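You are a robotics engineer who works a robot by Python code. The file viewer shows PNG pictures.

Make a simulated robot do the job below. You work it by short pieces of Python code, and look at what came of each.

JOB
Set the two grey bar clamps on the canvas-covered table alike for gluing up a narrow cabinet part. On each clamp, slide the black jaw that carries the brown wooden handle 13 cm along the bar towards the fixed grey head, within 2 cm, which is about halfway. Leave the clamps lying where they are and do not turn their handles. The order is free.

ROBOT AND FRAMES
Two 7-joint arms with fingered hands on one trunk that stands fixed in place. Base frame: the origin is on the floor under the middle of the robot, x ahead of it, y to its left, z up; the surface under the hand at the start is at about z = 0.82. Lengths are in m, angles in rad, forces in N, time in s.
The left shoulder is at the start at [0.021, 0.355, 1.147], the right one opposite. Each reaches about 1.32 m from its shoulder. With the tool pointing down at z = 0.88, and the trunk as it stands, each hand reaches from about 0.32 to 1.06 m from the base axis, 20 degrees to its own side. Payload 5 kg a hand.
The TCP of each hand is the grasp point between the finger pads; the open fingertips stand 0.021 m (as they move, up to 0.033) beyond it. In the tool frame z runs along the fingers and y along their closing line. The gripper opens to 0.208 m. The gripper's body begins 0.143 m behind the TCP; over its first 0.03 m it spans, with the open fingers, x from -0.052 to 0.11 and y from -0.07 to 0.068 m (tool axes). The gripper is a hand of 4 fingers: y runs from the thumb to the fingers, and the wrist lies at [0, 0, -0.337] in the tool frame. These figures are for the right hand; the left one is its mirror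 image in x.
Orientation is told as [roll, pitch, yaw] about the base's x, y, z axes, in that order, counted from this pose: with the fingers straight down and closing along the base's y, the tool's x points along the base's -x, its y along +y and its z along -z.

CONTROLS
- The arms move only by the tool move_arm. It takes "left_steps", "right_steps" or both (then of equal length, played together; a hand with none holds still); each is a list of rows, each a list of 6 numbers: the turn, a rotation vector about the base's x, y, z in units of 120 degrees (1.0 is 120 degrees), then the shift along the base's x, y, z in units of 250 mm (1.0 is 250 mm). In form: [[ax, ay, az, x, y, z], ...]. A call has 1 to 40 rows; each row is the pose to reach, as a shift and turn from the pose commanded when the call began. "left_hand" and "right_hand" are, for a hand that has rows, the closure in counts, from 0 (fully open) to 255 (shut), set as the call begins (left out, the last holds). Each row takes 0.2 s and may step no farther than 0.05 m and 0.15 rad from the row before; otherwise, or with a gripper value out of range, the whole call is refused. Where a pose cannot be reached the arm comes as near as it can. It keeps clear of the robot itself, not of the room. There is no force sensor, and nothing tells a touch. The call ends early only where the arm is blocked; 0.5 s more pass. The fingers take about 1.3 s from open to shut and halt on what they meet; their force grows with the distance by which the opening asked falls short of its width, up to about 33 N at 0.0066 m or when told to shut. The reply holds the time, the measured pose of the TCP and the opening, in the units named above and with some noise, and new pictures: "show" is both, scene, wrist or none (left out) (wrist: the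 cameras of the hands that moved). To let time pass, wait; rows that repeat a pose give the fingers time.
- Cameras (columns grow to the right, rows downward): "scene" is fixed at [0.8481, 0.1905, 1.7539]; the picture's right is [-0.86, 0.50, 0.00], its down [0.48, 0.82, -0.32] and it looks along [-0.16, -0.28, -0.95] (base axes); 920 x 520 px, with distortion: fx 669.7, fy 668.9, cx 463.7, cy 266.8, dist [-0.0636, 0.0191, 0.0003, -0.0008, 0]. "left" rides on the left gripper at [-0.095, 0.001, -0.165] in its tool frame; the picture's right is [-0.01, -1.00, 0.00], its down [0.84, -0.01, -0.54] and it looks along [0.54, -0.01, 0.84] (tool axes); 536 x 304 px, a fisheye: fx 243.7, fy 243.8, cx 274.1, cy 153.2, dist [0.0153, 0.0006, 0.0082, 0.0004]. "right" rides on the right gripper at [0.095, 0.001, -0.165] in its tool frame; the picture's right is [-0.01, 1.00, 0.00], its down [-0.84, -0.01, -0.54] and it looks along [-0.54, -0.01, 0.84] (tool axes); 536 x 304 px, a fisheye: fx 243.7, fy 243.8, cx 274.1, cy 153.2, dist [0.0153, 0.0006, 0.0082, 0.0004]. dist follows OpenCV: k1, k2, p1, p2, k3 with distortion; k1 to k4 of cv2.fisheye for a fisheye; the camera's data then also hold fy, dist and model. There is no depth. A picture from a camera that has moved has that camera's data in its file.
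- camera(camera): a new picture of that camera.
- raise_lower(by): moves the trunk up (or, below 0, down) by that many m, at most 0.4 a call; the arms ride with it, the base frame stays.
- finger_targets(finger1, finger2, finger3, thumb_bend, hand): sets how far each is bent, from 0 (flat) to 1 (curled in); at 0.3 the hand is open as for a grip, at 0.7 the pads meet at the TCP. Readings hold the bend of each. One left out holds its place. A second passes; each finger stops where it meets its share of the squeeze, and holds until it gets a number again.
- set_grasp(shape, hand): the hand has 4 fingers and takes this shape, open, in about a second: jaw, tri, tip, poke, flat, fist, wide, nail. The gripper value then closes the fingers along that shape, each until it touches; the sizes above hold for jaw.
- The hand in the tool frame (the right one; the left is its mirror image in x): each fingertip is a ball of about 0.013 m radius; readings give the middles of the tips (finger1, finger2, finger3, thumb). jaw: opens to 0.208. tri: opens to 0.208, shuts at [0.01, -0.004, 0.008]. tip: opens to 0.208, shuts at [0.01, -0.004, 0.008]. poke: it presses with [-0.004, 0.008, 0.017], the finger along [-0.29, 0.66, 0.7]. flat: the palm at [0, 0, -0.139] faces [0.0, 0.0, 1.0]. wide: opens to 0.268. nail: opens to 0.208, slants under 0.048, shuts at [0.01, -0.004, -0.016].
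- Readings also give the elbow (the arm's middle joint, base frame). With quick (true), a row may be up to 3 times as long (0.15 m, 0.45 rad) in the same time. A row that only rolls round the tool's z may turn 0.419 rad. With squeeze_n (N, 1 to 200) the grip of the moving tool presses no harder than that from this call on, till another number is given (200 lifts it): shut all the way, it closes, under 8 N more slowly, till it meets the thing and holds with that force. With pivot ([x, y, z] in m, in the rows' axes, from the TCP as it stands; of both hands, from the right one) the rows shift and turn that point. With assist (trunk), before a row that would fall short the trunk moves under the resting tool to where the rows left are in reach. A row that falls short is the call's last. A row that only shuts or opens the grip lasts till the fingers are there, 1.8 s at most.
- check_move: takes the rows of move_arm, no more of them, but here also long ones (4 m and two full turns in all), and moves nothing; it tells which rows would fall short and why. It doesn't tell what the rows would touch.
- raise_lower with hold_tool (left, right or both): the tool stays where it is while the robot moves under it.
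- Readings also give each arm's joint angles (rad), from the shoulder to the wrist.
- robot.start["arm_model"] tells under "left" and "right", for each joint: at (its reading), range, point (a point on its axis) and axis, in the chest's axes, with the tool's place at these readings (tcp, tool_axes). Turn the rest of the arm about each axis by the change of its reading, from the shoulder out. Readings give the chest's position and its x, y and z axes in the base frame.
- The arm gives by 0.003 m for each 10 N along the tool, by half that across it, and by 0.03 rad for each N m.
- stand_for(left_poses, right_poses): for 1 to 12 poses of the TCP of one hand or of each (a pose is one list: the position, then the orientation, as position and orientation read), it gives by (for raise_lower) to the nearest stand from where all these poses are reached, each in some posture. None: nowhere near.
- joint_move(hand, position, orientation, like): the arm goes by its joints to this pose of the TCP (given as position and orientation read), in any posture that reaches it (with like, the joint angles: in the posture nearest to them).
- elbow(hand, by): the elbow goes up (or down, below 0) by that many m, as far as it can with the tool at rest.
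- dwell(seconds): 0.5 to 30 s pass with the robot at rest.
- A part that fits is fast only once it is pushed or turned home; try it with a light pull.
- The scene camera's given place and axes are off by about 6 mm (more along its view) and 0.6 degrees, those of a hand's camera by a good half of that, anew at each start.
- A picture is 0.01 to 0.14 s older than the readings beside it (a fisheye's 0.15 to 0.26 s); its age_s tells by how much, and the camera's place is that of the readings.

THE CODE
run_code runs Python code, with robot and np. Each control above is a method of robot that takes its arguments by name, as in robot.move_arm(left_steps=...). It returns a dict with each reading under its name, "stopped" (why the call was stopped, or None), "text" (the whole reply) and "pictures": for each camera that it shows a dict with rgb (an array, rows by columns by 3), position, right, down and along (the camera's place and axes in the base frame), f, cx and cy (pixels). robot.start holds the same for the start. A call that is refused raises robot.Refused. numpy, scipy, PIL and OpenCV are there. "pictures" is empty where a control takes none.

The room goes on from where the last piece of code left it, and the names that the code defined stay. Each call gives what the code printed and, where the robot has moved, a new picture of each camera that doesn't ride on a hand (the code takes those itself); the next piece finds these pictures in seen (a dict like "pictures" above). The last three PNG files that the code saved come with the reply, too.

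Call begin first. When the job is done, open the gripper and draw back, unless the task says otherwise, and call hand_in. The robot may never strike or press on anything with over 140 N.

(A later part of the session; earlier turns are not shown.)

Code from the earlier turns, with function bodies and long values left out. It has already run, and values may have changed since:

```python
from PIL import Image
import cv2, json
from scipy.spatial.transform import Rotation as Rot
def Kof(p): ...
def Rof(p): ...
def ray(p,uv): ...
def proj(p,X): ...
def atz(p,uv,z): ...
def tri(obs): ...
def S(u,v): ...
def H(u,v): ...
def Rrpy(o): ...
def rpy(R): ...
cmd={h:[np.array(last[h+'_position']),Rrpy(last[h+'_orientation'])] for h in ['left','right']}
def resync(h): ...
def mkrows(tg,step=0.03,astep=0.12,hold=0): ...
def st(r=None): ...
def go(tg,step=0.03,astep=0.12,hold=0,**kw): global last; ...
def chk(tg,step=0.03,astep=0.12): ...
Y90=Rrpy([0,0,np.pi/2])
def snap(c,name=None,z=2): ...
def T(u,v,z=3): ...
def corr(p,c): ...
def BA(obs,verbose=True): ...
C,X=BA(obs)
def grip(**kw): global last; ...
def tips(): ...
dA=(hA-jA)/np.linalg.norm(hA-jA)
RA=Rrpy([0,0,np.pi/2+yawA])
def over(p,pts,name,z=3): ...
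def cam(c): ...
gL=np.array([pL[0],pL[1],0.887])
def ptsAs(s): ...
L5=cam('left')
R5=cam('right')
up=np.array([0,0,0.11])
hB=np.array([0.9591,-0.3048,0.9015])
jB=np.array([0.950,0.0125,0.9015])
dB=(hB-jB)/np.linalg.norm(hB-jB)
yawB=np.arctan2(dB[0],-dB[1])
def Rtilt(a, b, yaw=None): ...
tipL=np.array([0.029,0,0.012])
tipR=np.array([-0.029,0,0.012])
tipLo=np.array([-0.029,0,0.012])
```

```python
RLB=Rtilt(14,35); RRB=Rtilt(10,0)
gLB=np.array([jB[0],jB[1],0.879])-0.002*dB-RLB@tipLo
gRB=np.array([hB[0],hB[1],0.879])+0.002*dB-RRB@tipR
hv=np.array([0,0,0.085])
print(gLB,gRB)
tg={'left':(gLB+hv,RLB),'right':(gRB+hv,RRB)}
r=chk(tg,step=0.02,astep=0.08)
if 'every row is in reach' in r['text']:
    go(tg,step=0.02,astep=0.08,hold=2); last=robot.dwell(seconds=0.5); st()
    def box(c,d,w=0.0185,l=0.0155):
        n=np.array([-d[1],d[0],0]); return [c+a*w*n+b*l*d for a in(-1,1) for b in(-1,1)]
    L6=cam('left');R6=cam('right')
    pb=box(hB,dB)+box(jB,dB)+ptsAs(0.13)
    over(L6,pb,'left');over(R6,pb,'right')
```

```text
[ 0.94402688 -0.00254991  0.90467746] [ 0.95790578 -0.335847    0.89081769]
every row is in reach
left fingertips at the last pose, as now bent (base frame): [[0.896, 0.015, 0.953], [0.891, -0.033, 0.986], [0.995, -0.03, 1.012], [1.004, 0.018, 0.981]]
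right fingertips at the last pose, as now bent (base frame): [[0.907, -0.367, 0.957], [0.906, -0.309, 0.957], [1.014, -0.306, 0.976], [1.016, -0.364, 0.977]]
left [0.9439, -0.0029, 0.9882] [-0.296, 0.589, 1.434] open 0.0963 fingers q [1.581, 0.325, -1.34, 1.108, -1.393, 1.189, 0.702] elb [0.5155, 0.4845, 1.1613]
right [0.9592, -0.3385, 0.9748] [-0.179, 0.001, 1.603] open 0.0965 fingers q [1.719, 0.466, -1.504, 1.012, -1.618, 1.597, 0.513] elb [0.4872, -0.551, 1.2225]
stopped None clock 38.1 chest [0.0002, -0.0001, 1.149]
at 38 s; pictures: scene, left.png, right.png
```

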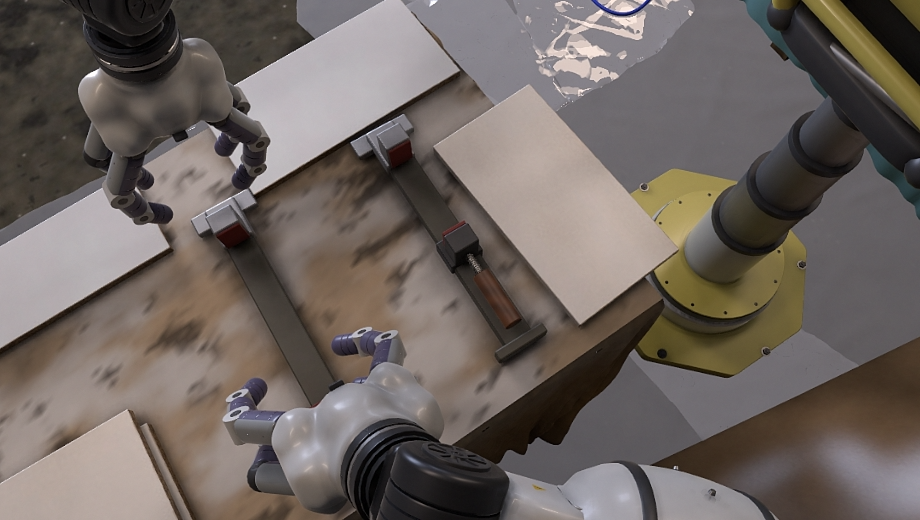

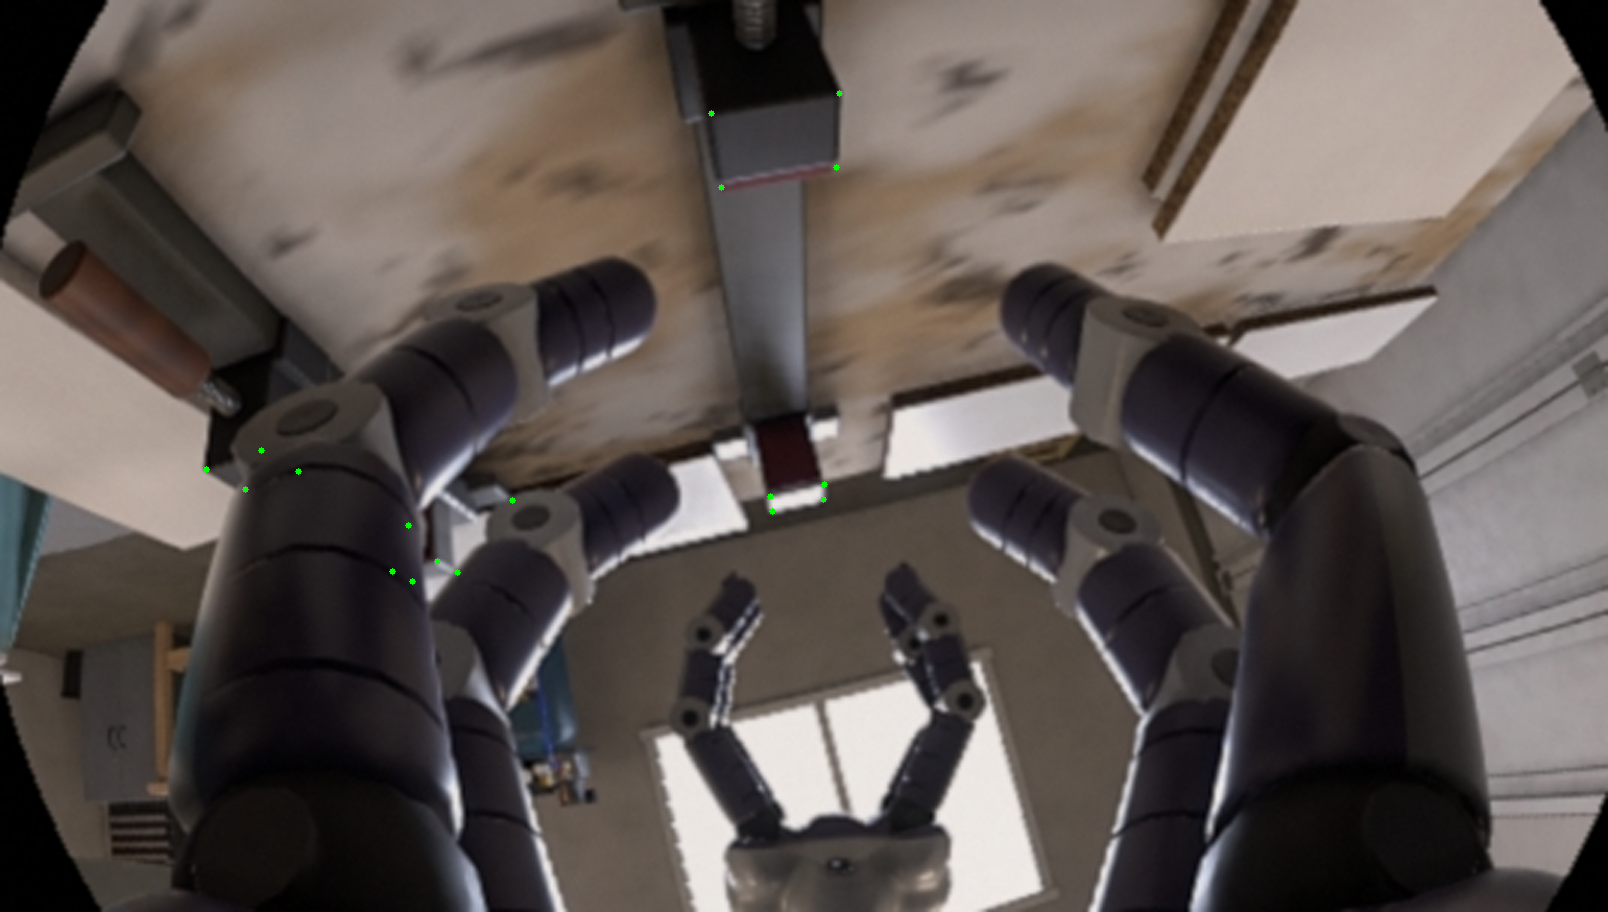

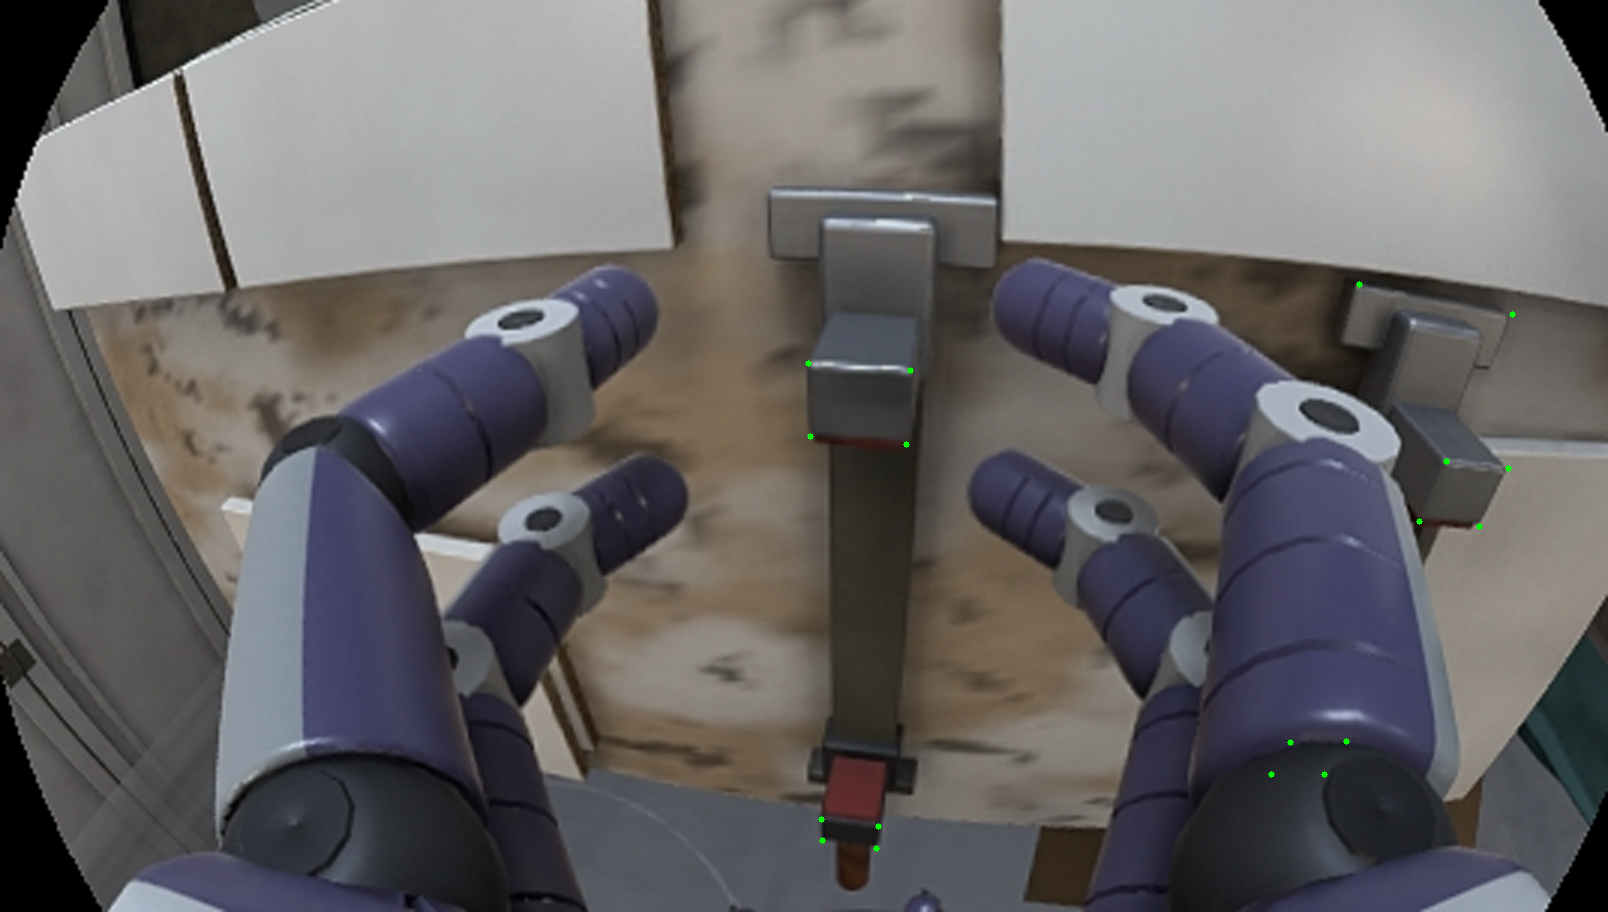

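```python
gRB=gRB+np.array([-0.001,0,0]); gLB=gLB+np.array([0,0.001,0])
go({'left':(gLB,RLB),'right':(gRB,RRB)},step=0.012,hold=2); st()
r=chk({'left':(gLB+0.135*dB,RLB)},step=0.006)
L7a=cam('left');R7a=cam('right')
if 'every row is in reach' in r['text']:
    last=robot.finger_targets(finger2=0.7,finger3=0.7,hand='right')
    last=robot.finger_targets(finger1=0.7,thumb_bend=0.7,hand='left')
last=robot.dwell(seconds=0.5); tips(); st()
L7=cam('left');R7=cam('right')
pb=box(hB,dB)+box(jB,dB)
over(L7,pb,'left');over(R7,pb,'right')
```

```text
left [0.9452, -0.0018, 0.9043] [-0.298, 0.588, 1.435] open 0.0963 fingers q [1.492, 0.339, -1.367, 1.133, -1.431, 1.108, 0.681] elb [0.5111, 0.4922, 1.115]
right [0.9583, -0.3371, 0.8908] [-0.178, 0.001, 1.603] open 0.0965 fingers q [1.632, 0.49, -1.524, 1.066, -1.653, 1.51, 0.545] elb [0.4867, -0.5626, 1.1787]
stopped None clock 40.4 chest [0.0005, -0.0001, 1.149]
every row is in reach
left fingertips at the last pose, as now bent (base frame): [[0.9, -0.119, 0.868], [0.894, -0.167, 0.901], [0.999, -0.164, 0.927], [1.008, -0.116, 0.896]]
left fingers 0.0459 [0.57, 0.54, 0.54, 0.7] [[-0.0288, 0.0458, 0.0141], [0.0288, 0.0539, 0.0088], [0.0291, -0.0541, 0.0091], [-0.0295, -0.0156, 0.0096]]
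right fingers 0.0965 [0.54, 0.62, 0.62, 0.53] [[0.0292, 0.0548, 0.0093], [-0.0297, 0.0307, 0.013], [-0.0281, -0.0301, 0.0131], [0.0293, -0.056, 0.0083]]
left [0.9459, -0.0014, 0.9062] [-0.279, 0.591, 1.439] open 0.0459 fingers q [1.496, 0.328, -1.361, 1.107, -1.415, 1.127, 0.663] elb [0.5118, 0.4878, 1.118]
right [0.9577, -0.3355, 0.8921] [-0.174, -0.001, 1.608] open 0.0965 fingers q [1.634, 0.49, -1.522, 1.065, -1.649, 1.513, 0.539] elb [0.4849, -0.5656, 1.1794]
stopped None clock 43.4 chest [0.0001, 0.0, 1.149]
at 43 s; pictures: scene, left.png, right.png
```

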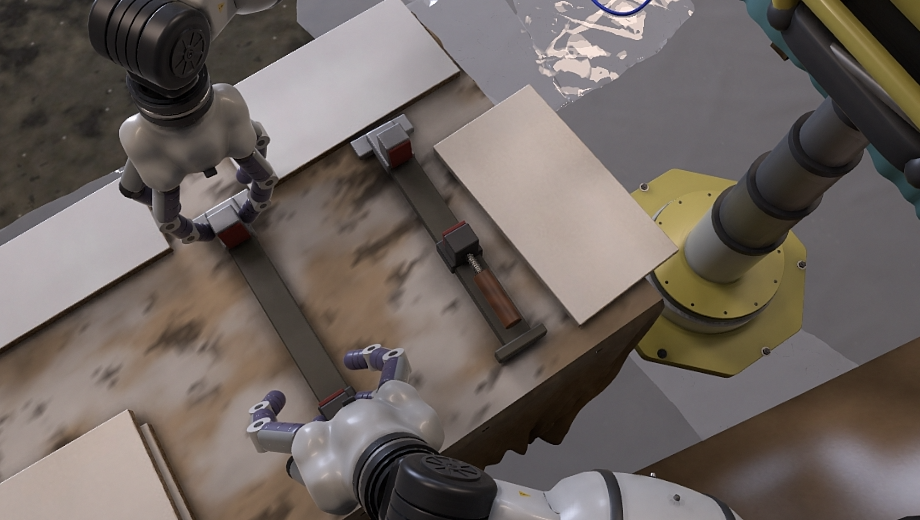

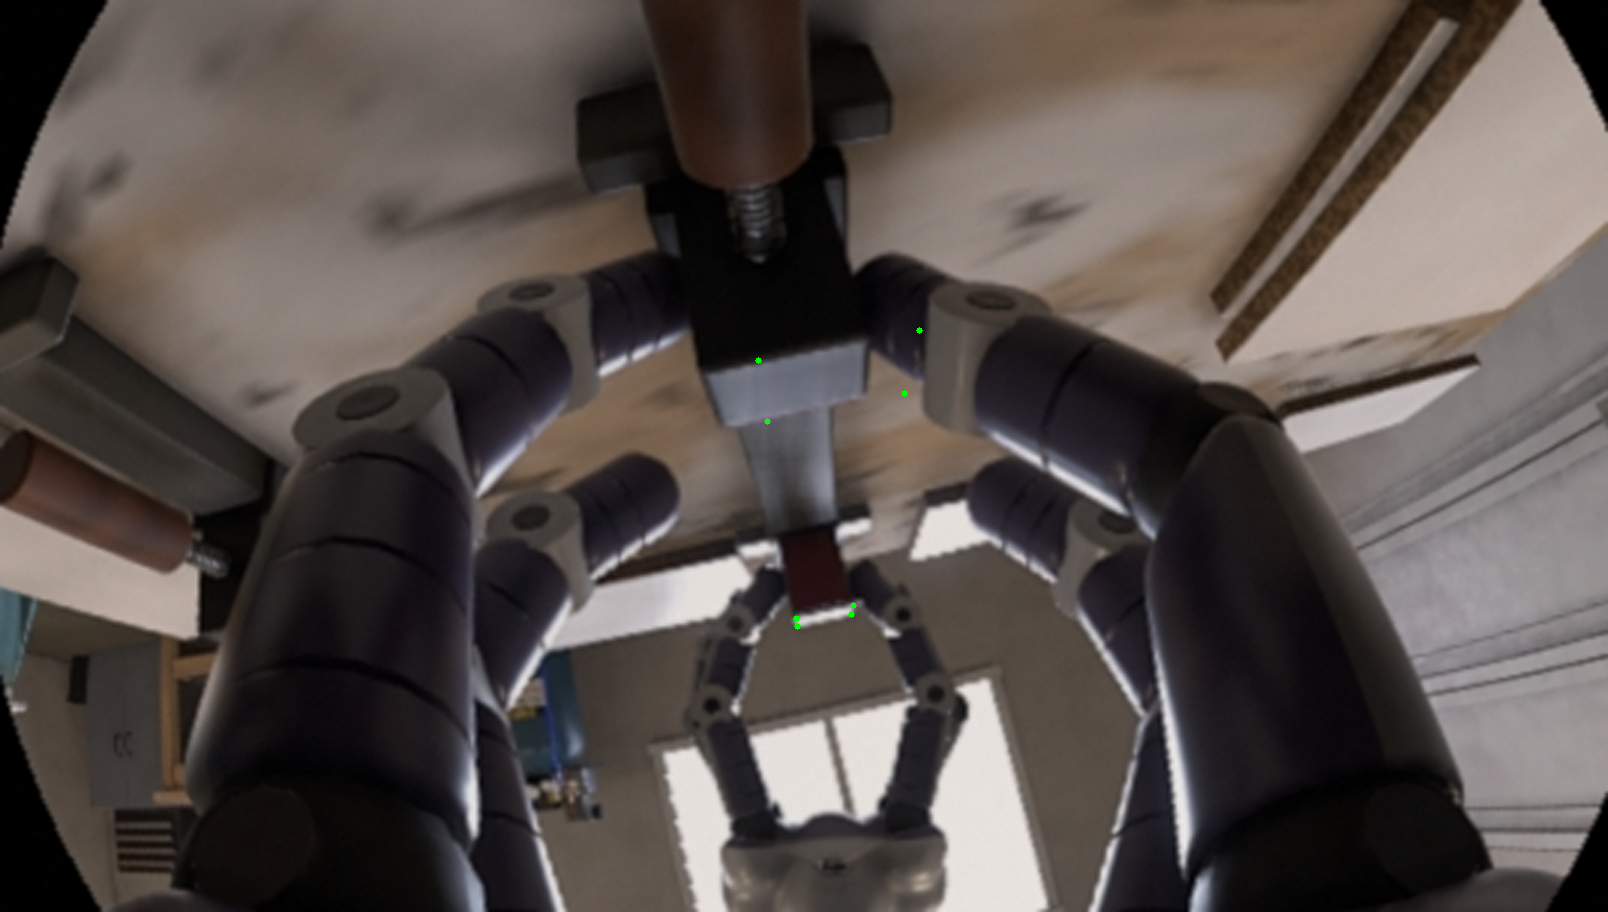

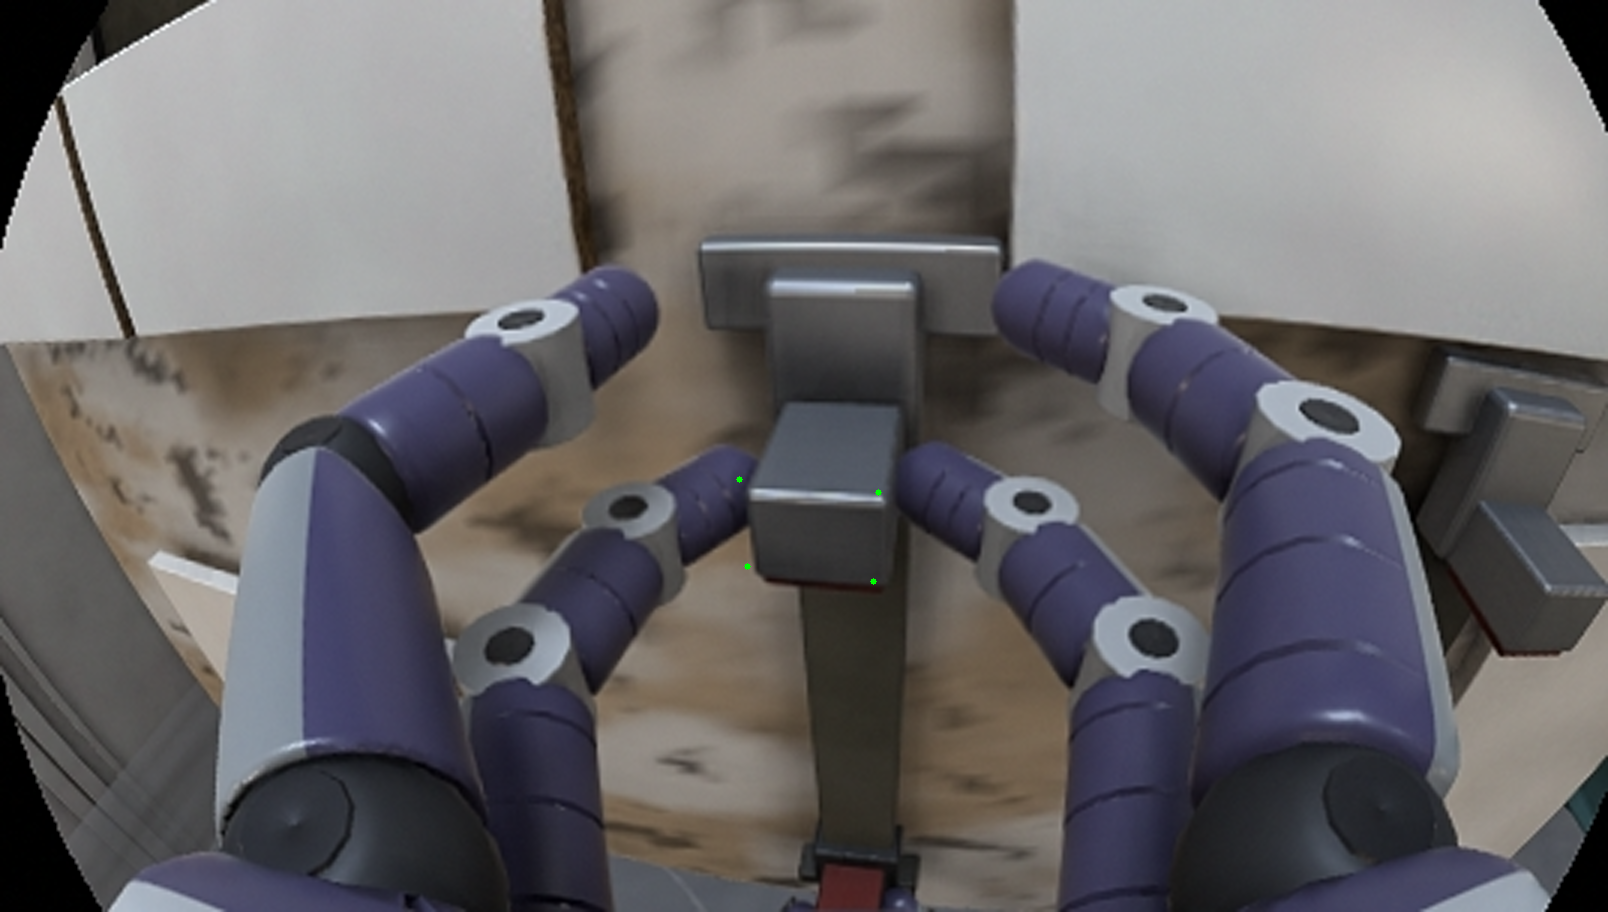

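```python
q=corr(L7,C['l'])
pts=np.array([atz(q,T(*u),0.9015) for u in [(705,375),(867,340),(720,426),(863,392)]]); print(pts.round(4),pts.mean(0).round(4),jB)
a=cv2.resize(L7a['rgb'][0:160,170:350],None,fx=4,fy=4,interpolation=cv2.INTER_CUBIC);b=cv2.resize(L7['rgb'][0:160,170:350],None,fx=4,fy=4,interpolation=cv2.INTER_CUBIC)
g=lambda im:(255*(im/255.)**0.6).astype(np.uint8)
Image.fromarray(g(np.hstack([a,b]))).save('cmp.png')
a=cv2.resize(R7a['rgb'][60:304,210:350],None,fx=4,fy=4,interpolation=cv2.INTER_CUBIC);b=cv2.resize(R7['rgb'][60:304,210:350],None,fx=4,fy=4,interpolation=cv2.INTER_CUBIC)
Image.fromarray(np.hstack([a,b])).save('cmp2.png')
```

```text
[[ 0.9189  0.0253  0.9015]
 [ 0.9559  0.028   0.9015]
 [ 0.9199 -0.0015  0.9015]
 [ 0.9572  0.0027  0.9015]] [0.938  0.0136 0.9015] [0.95   0.0125 0.9015]
at 43 s; pictures: cmp.png, cmp2.png
```

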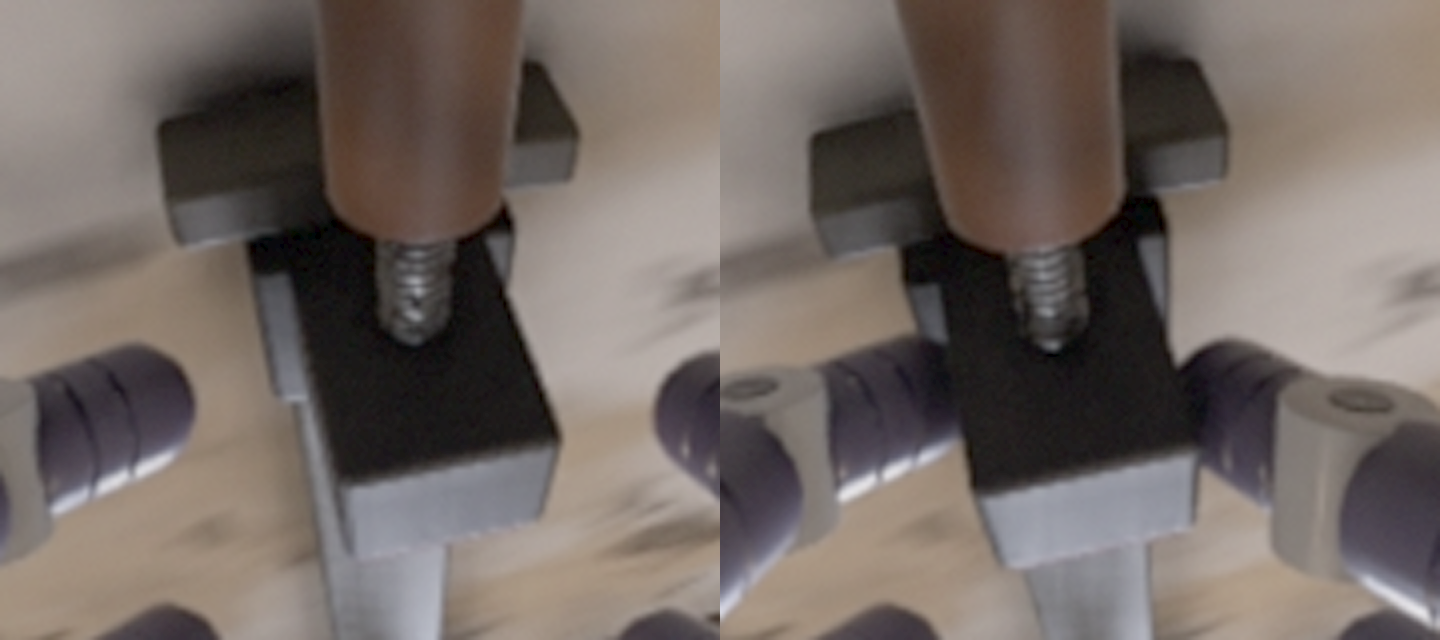

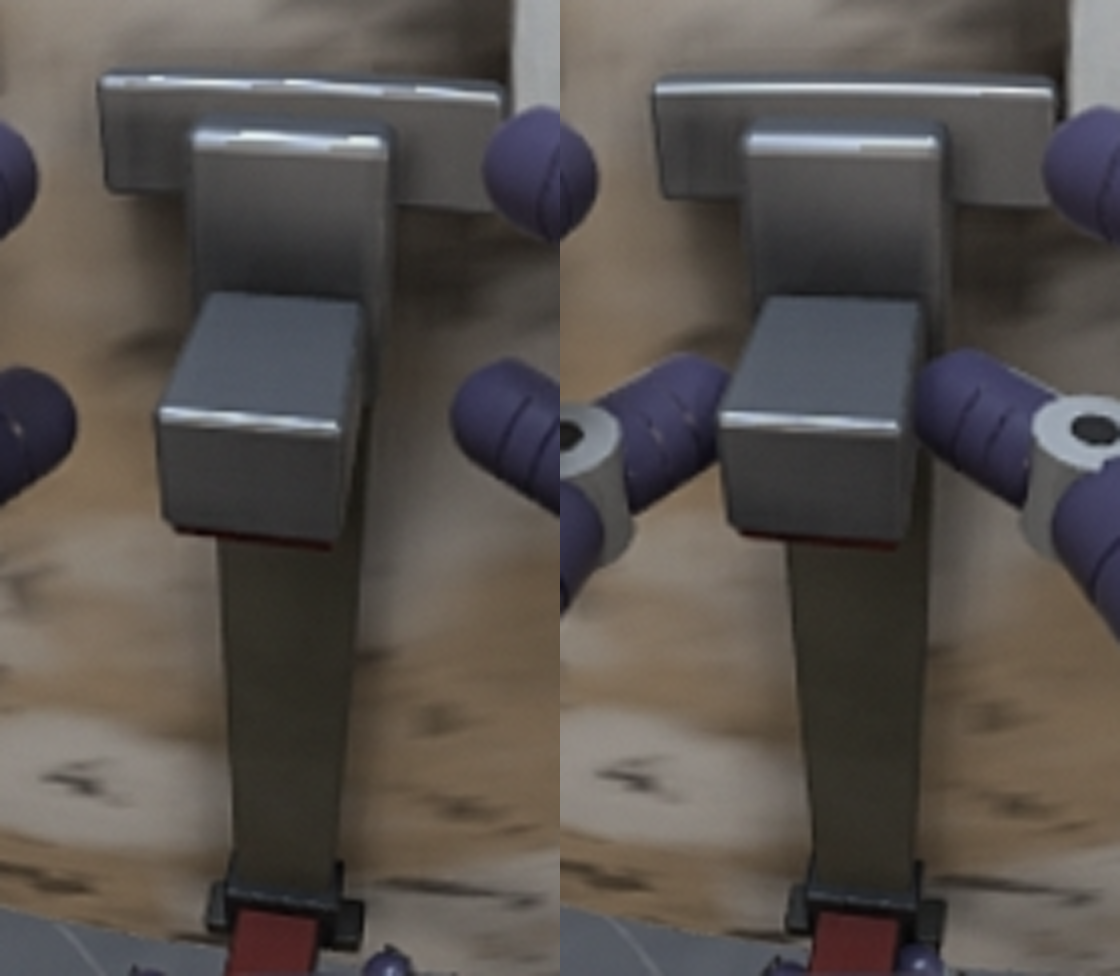

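```python
last=robot.finger_targets(thumb_bend=0.635,hand='left'); tips(); print(last['text'][:300])
last=robot.dwell(seconds=0.5); tips(); st()
L8=cam('left'); over(L8,pb,'left')
```

```text
left fingers 0.0656 [0.56, 0.54, 0.54, 0.62] [[-0.0288, 0.0458, 0.0141], [0.0288, 0.0539, 0.0088], [0.0291, -0.0541, 0.0091], [-0.0289, -0.0332, 0.0087]]
right fingers 0.0965 [0.54, 0.62, 0.62, 0.53] [[0.0292, 0.0548, 0.0093], [-0.0297, 0.0307, 0.013], [-0.0284, -0.0315, 0.0128], [0.0293, -0.056, 0.0083]]
clock: 44.3
left_position: [0.9444, -0.0023, 0.9045]
left_orientation: [-0.294, 0.589, 1.436]
left_opening: 0.0656
left_shape: fingers
left_bend: [0.56, 0.54, 0.54, 0.62]
left_fingertips: [[-0.0288, 0.0458, 0.0141], [0.0288, 0.0539, 0.0088], [0.0291, -0.0541, 0.0091], [-0.0289, -0.0332, 0.0087]]
lef
left fingers 0.0656 [0.56, 0.54, 0.54, 0.62] [[-0.0288, 0.0458, 0.0141], [0.0288, 0.0539, 0.0088], [0.0291, -0.0541, 0.0091], [-0.0289, -0.0332, 0.0087]]
right fingers 0.0965 [0.54, 0.62, 0.62, 0.53] [[0.0292, 0.0548, 0.0093], [-0.0297, 0.0307, 0.013], [-0.0284, -0.0315, 0.0128], [0.0293, -0.056, 0.0083]]
left [0.9445, -0.0022, 0.9045] [-0.294, 0.589, 1.436] open 0.0656 fingers q [1.492, 0.339, -1.367, 1.133, -1.429, 1.11, 0.682] elb [0.5124, 0.4896, 1.1179]
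right [0.958, -0.3356, 0.8918] [-0.174, -0.001, 1.606] open 0.0965 fingers q [1.634, 0.489, -1.522, 1.063, -1.649, 1.513, 0.539] elb [0.4873, -0.5615, 1.1788]
stopped None clock 44.8 chest [-0.0, 0.0, 1.149]
at 45 s; pictures: scene, left.png
```

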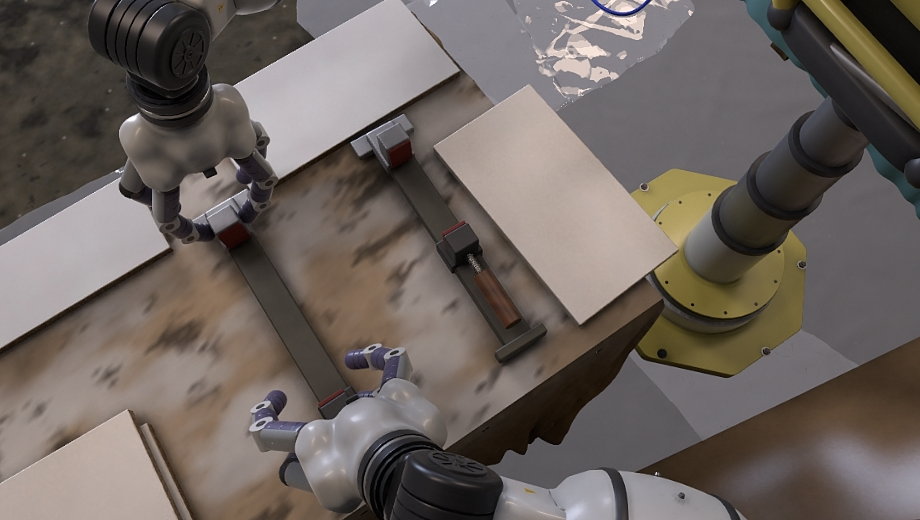

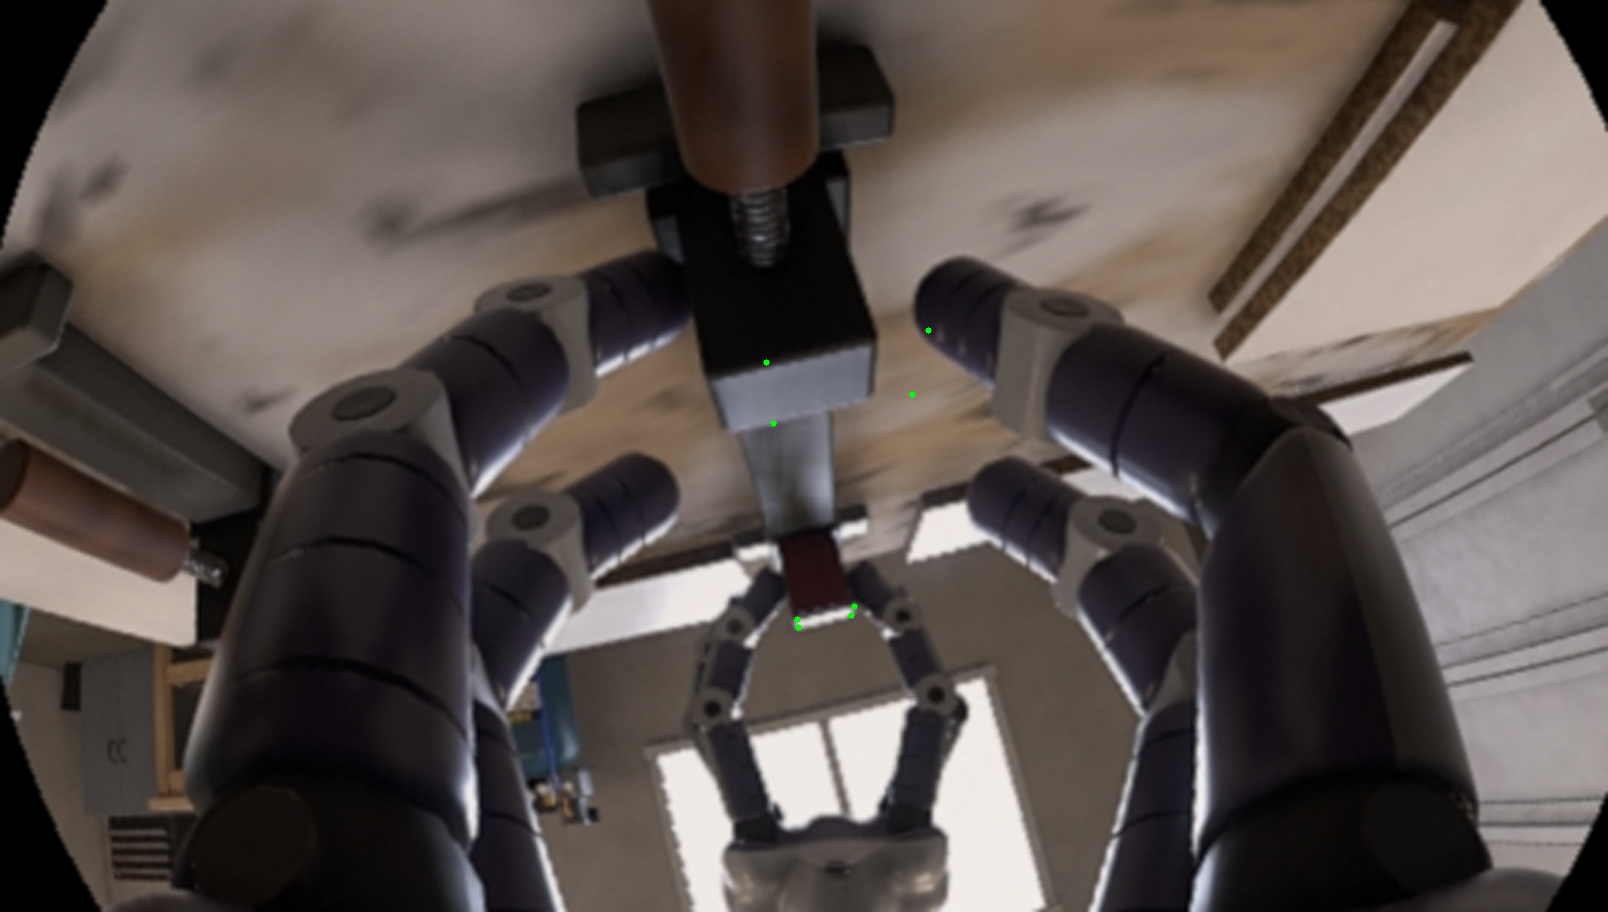

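```python
last=robot.finger_targets(finger1=0.70,hand='left'); tips()
last=robot.dwell(seconds=0.7); tips(); st()
L8=cam('left'); over(L8,pb,'left')
```

```text
left fingers 0.0554 [0.6, 0.54, 0.54, 0.62] [[-0.0292, 0.0372, 0.0127], [0.0288, 0.0539, 0.0088], [0.0291, -0.0541, 0.0091], [-0.0289, -0.0332, 0.0087]]
right fingers 0.0965 [0.54, 0.62, 0.62, 0.53] [[0.0292, 0.0548, 0.0093], [-0.0297, 0.0307, 0.013], [-0.0284, -0.0315, 0.0128], [0.0293, -0.056, 0.0083]]
left fingers 0.0553 [0.6, 0.54, 0.54, 0.62] [[-0.0292, 0.0372, 0.0127], [0.0288, 0.0539, 0.0088], [0.0291, -0.0541, 0.0091], [-0.0289, -0.0332, 0.0087]]
right fingers 0.0965 [0.54, 0.62, 0.62, 0.53] [[0.0292, 0.0548, 0.0093], [-0.0288, 0.0296, 0.0123], [-0.0284, -0.0315, 0.0128], [0.0293, -0.056, 0.0083]]
left [0.9437, -0.0026, 0.9027] [-0.292, 0.59, 1.438] open 0.0553 fingers q [1.492, 0.339, -1.367, 1.133, -1.429, 1.108, 0.682] elb [0.5088, 0.4875, 1.1194]
right [0.9583, -0.3361, 0.8917] [-0.174, -0.002, 1.602] open 0.0965 fingers q [1.634, 0.49, -1.522, 1.063, -1.651, 1.513, 0.545] elb [0.4873, -0.5615, 1.1788]
stopped None clock 46.4 chest [0.0001, -0.0001, 1.149]
at 46 s; pictures: scene, left.png
```

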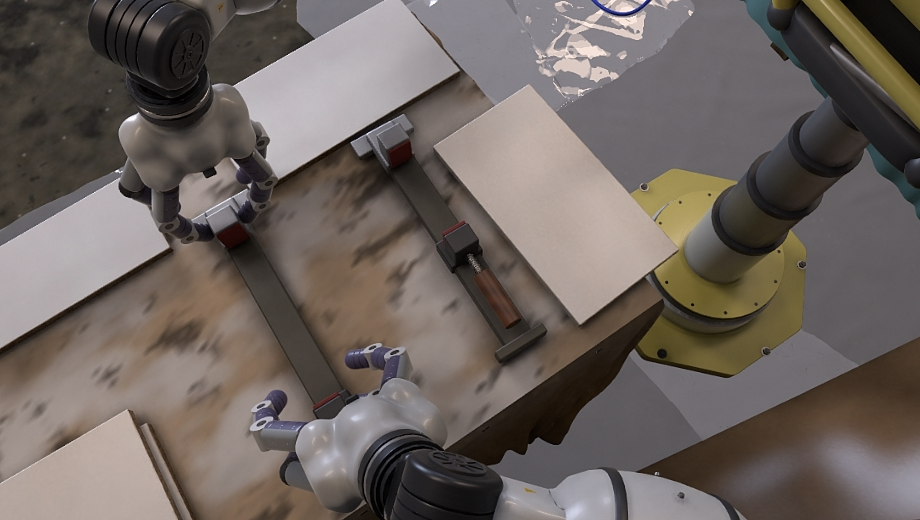

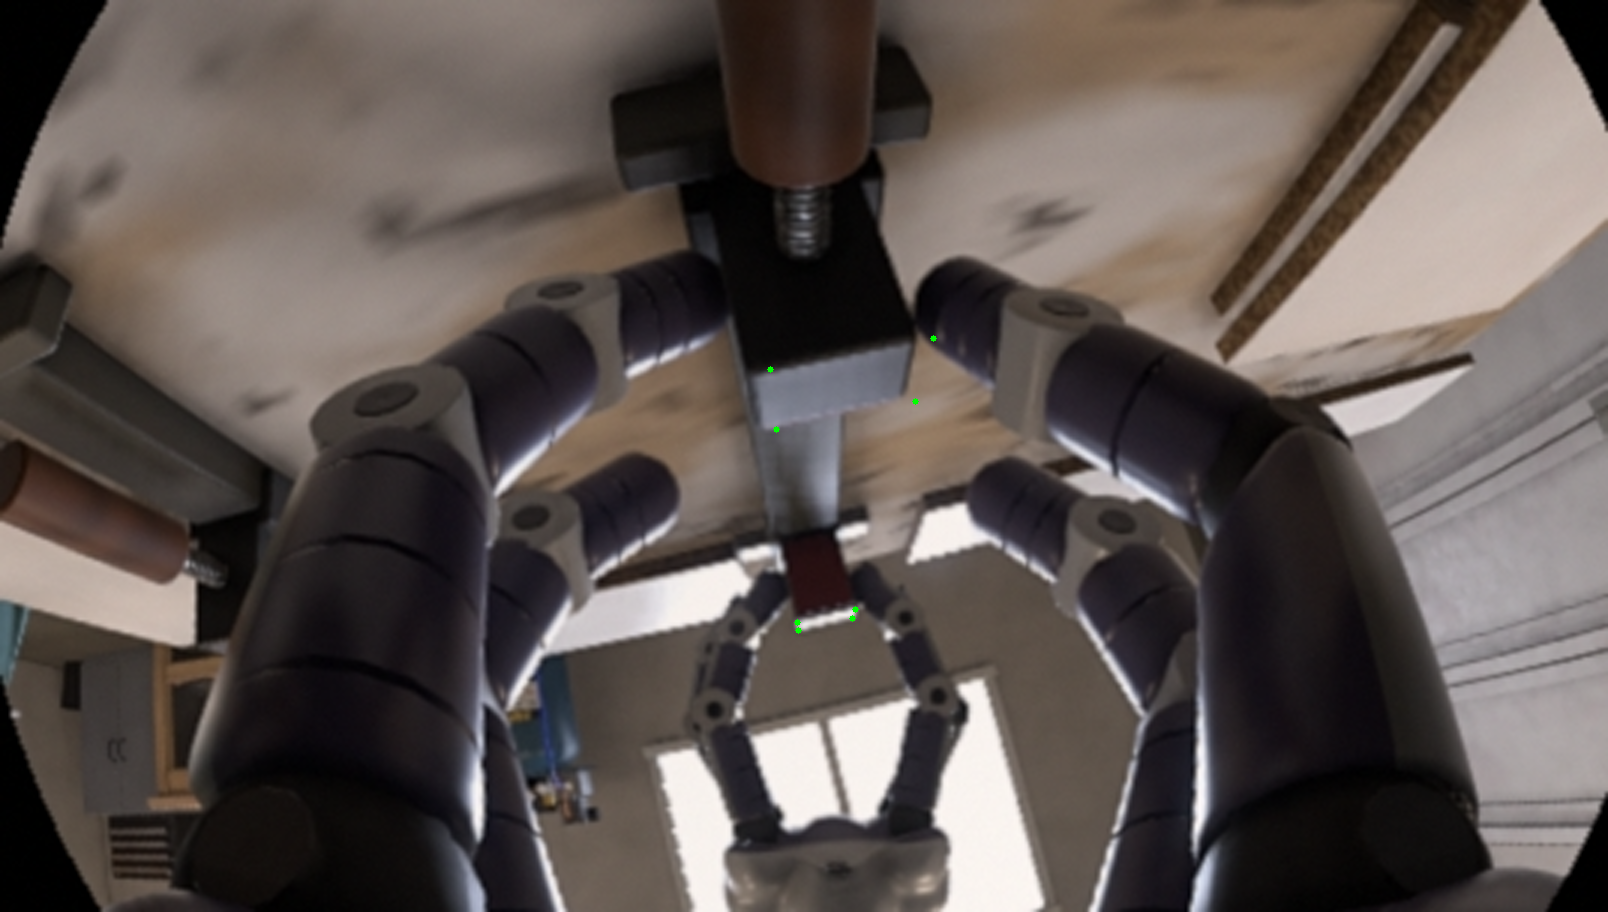

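```python
last=robot.finger_targets(finger1=0.70,hand='left'); tips()
last=robot.dwell(seconds=0.7); tips(); st()
L8=cam('left'); over(L8,pb,'left')
```

```text
left fingers 0.0503 [0.62, 0.54, 0.54, 0.62] [[-0.0281, 0.0315, 0.0133], [0.0288, 0.0539, 0.0088], [0.0291, -0.0541, 0.0091], [-0.0289, -0.0332, 0.0087]]
right fingers 0.0965 [0.54, 0.62, 0.62, 0.53] [[0.0292, 0.0548, 0.0093], [-0.0288, 0.0296, 0.0123], [-0.0284, -0.0315, 0.0128], [0.0293, -0.056, 0.0083]]
left fingers 0.0496 [0.62, 0.54, 0.54, 0.63] [[-0.0281, 0.0315, 0.0133], [0.0288, 0.0539, 0.0088], [0.0291, -0.0541, 0.0091], [-0.0284, -0.0325, 0.0088]]
right fingers 0.0965 [0.54, 0.62, 0.62, 0.53] [[0.0292, 0.0548, 0.0093], [-0.0288, 0.0296, 0.0123], [-0.0284, -0.0315, 0.0128], [0.0293, -0.056, 0.0083]]
left [0.9438, -0.0023, 0.9024] [-0.291, 0.59, 1.438] open 0.0496 fingers q [1.492, 0.339, -1.367, 1.133, -1.429, 1.11, 0.682] elb [0.5088, 0.4875, 1.1194]
right [0.9584, -0.3361, 0.8917] [-0.174, -0.003, 1.599] open 0.0965 fingers q [1.634, 0.49, -1.522, 1.065, -1.651, 1.513, 0.546] elb [0.4873, -0.5615, 1.1788]
stopped None clock 48.3 chest [0.0002, -0.0001, 1.149]
at 48 s; pictures: scene, left.png
```

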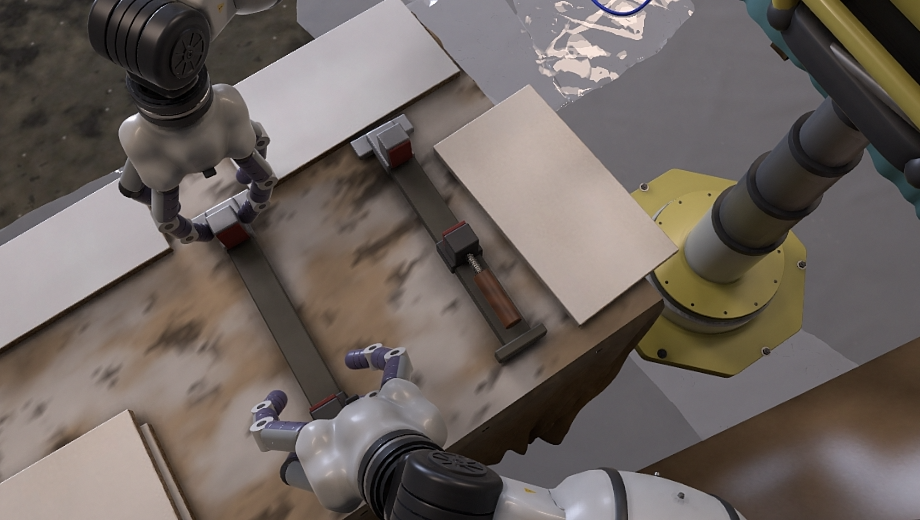

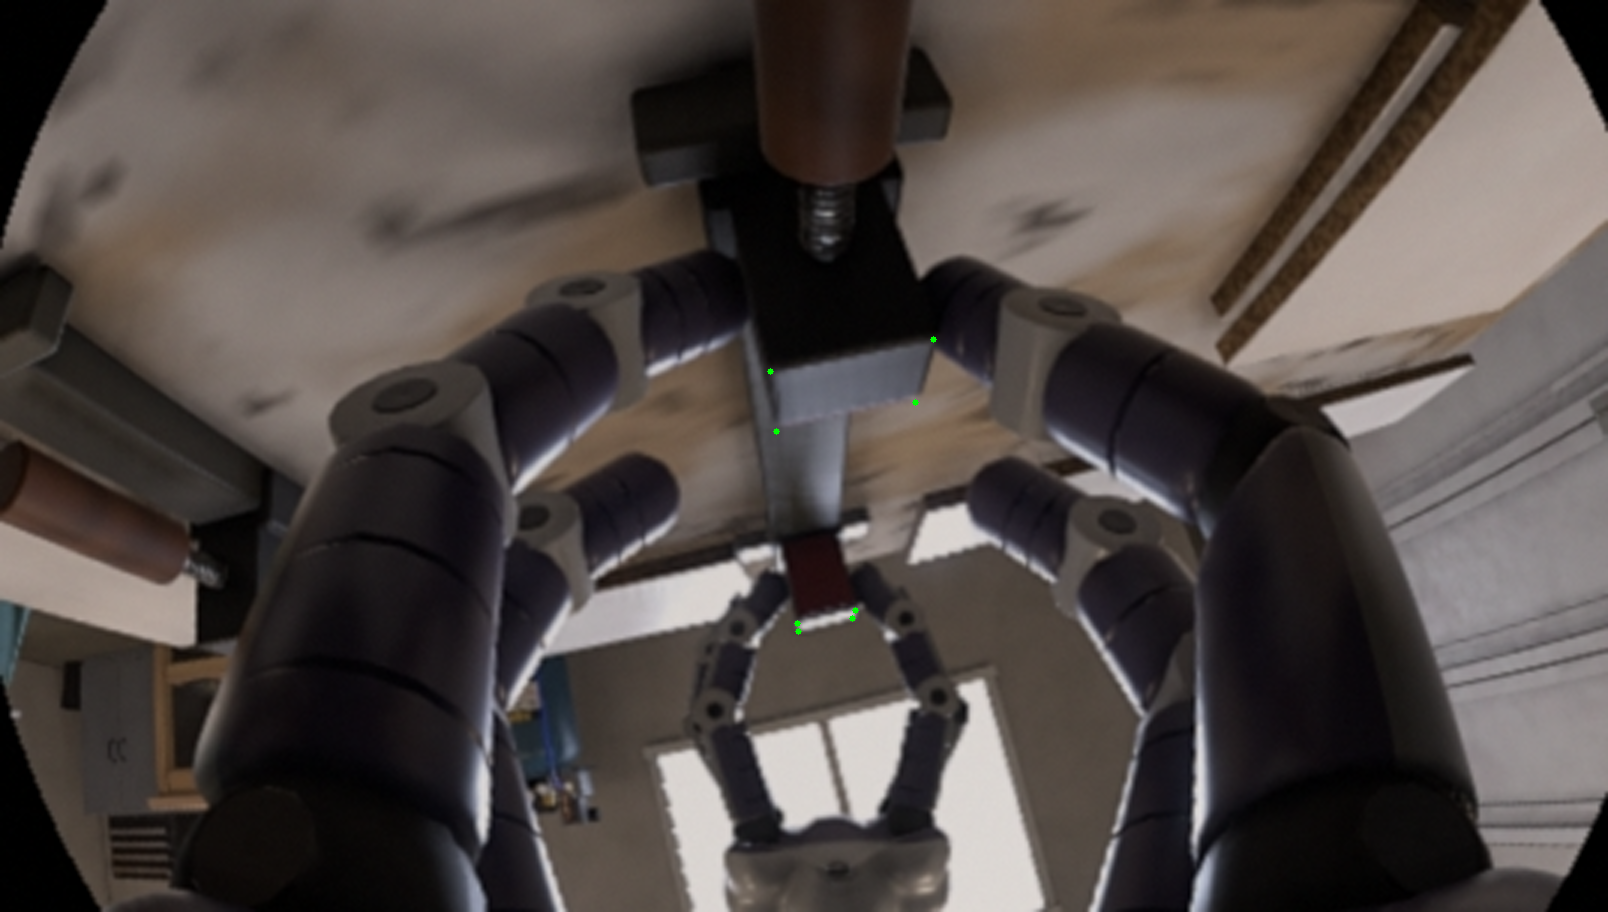

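```python
last=robot.finger_targets(finger1=0.70,thumb_bend=0.65,hand='left'); tips()
last=robot.dwell(seconds=0.7); tips(); st()
L8=cam('left'); over(L8,pb,'left')
```

```text
left fingers 0.0468 [0.6, 0.54, 0.54, 0.66] [[-0.029, 0.0356, 0.0135], [0.0288, 0.0539, 0.0088], [0.0291, -0.0541, 0.0091], [-0.0303, -0.0246, 0.0099]]
right fingers 0.0965 [0.54, 0.62, 0.62, 0.53] [[0.0292, 0.0548, 0.0093], [-0.0288, 0.0296, 0.0123], [-0.0284, -0.0315, 0.0128], [0.0293, -0.056, 0.0083]]
left fingers 0.0468 [0.6, 0.54, 0.54, 0.66] [[-0.029, 0.0356, 0.0135], [0.0288, 0.0539, 0.0088], [0.0291, -0.0541, 0.0091], [-0.0302, -0.0249, 0.0091]]
right fingers 0.0965 [0.54, 0.62, 0.62, 0.53] [[0.0292, 0.0548, 0.0093], [-0.0288, 0.0296, 0.0123], [-0.0284, -0.0315, 0.0128], [0.0293, -0.056, 0.0083]]
left [0.9455, -0.0014, 0.9052] [-0.287, 0.591, 1.436] open 0.0468 fingers q [1.494, 0.333, -1.363, 1.117, -1.421, 1.121, 0.668] elb [0.5131, 0.49, 1.1206]
right [0.9583, -0.3358, 0.8917] [-0.176, -0.002, 1.603] open 0.0965 fingers q [1.634, 0.49, -1.522, 1.065, -1.651, 1.513, 0.545] elb [0.4873, -0.5615, 1.1788]
stopped None clock 50.0 chest [0.0003, 0.0, 1.149]
at 50 s; pictures: scene, left.png
```

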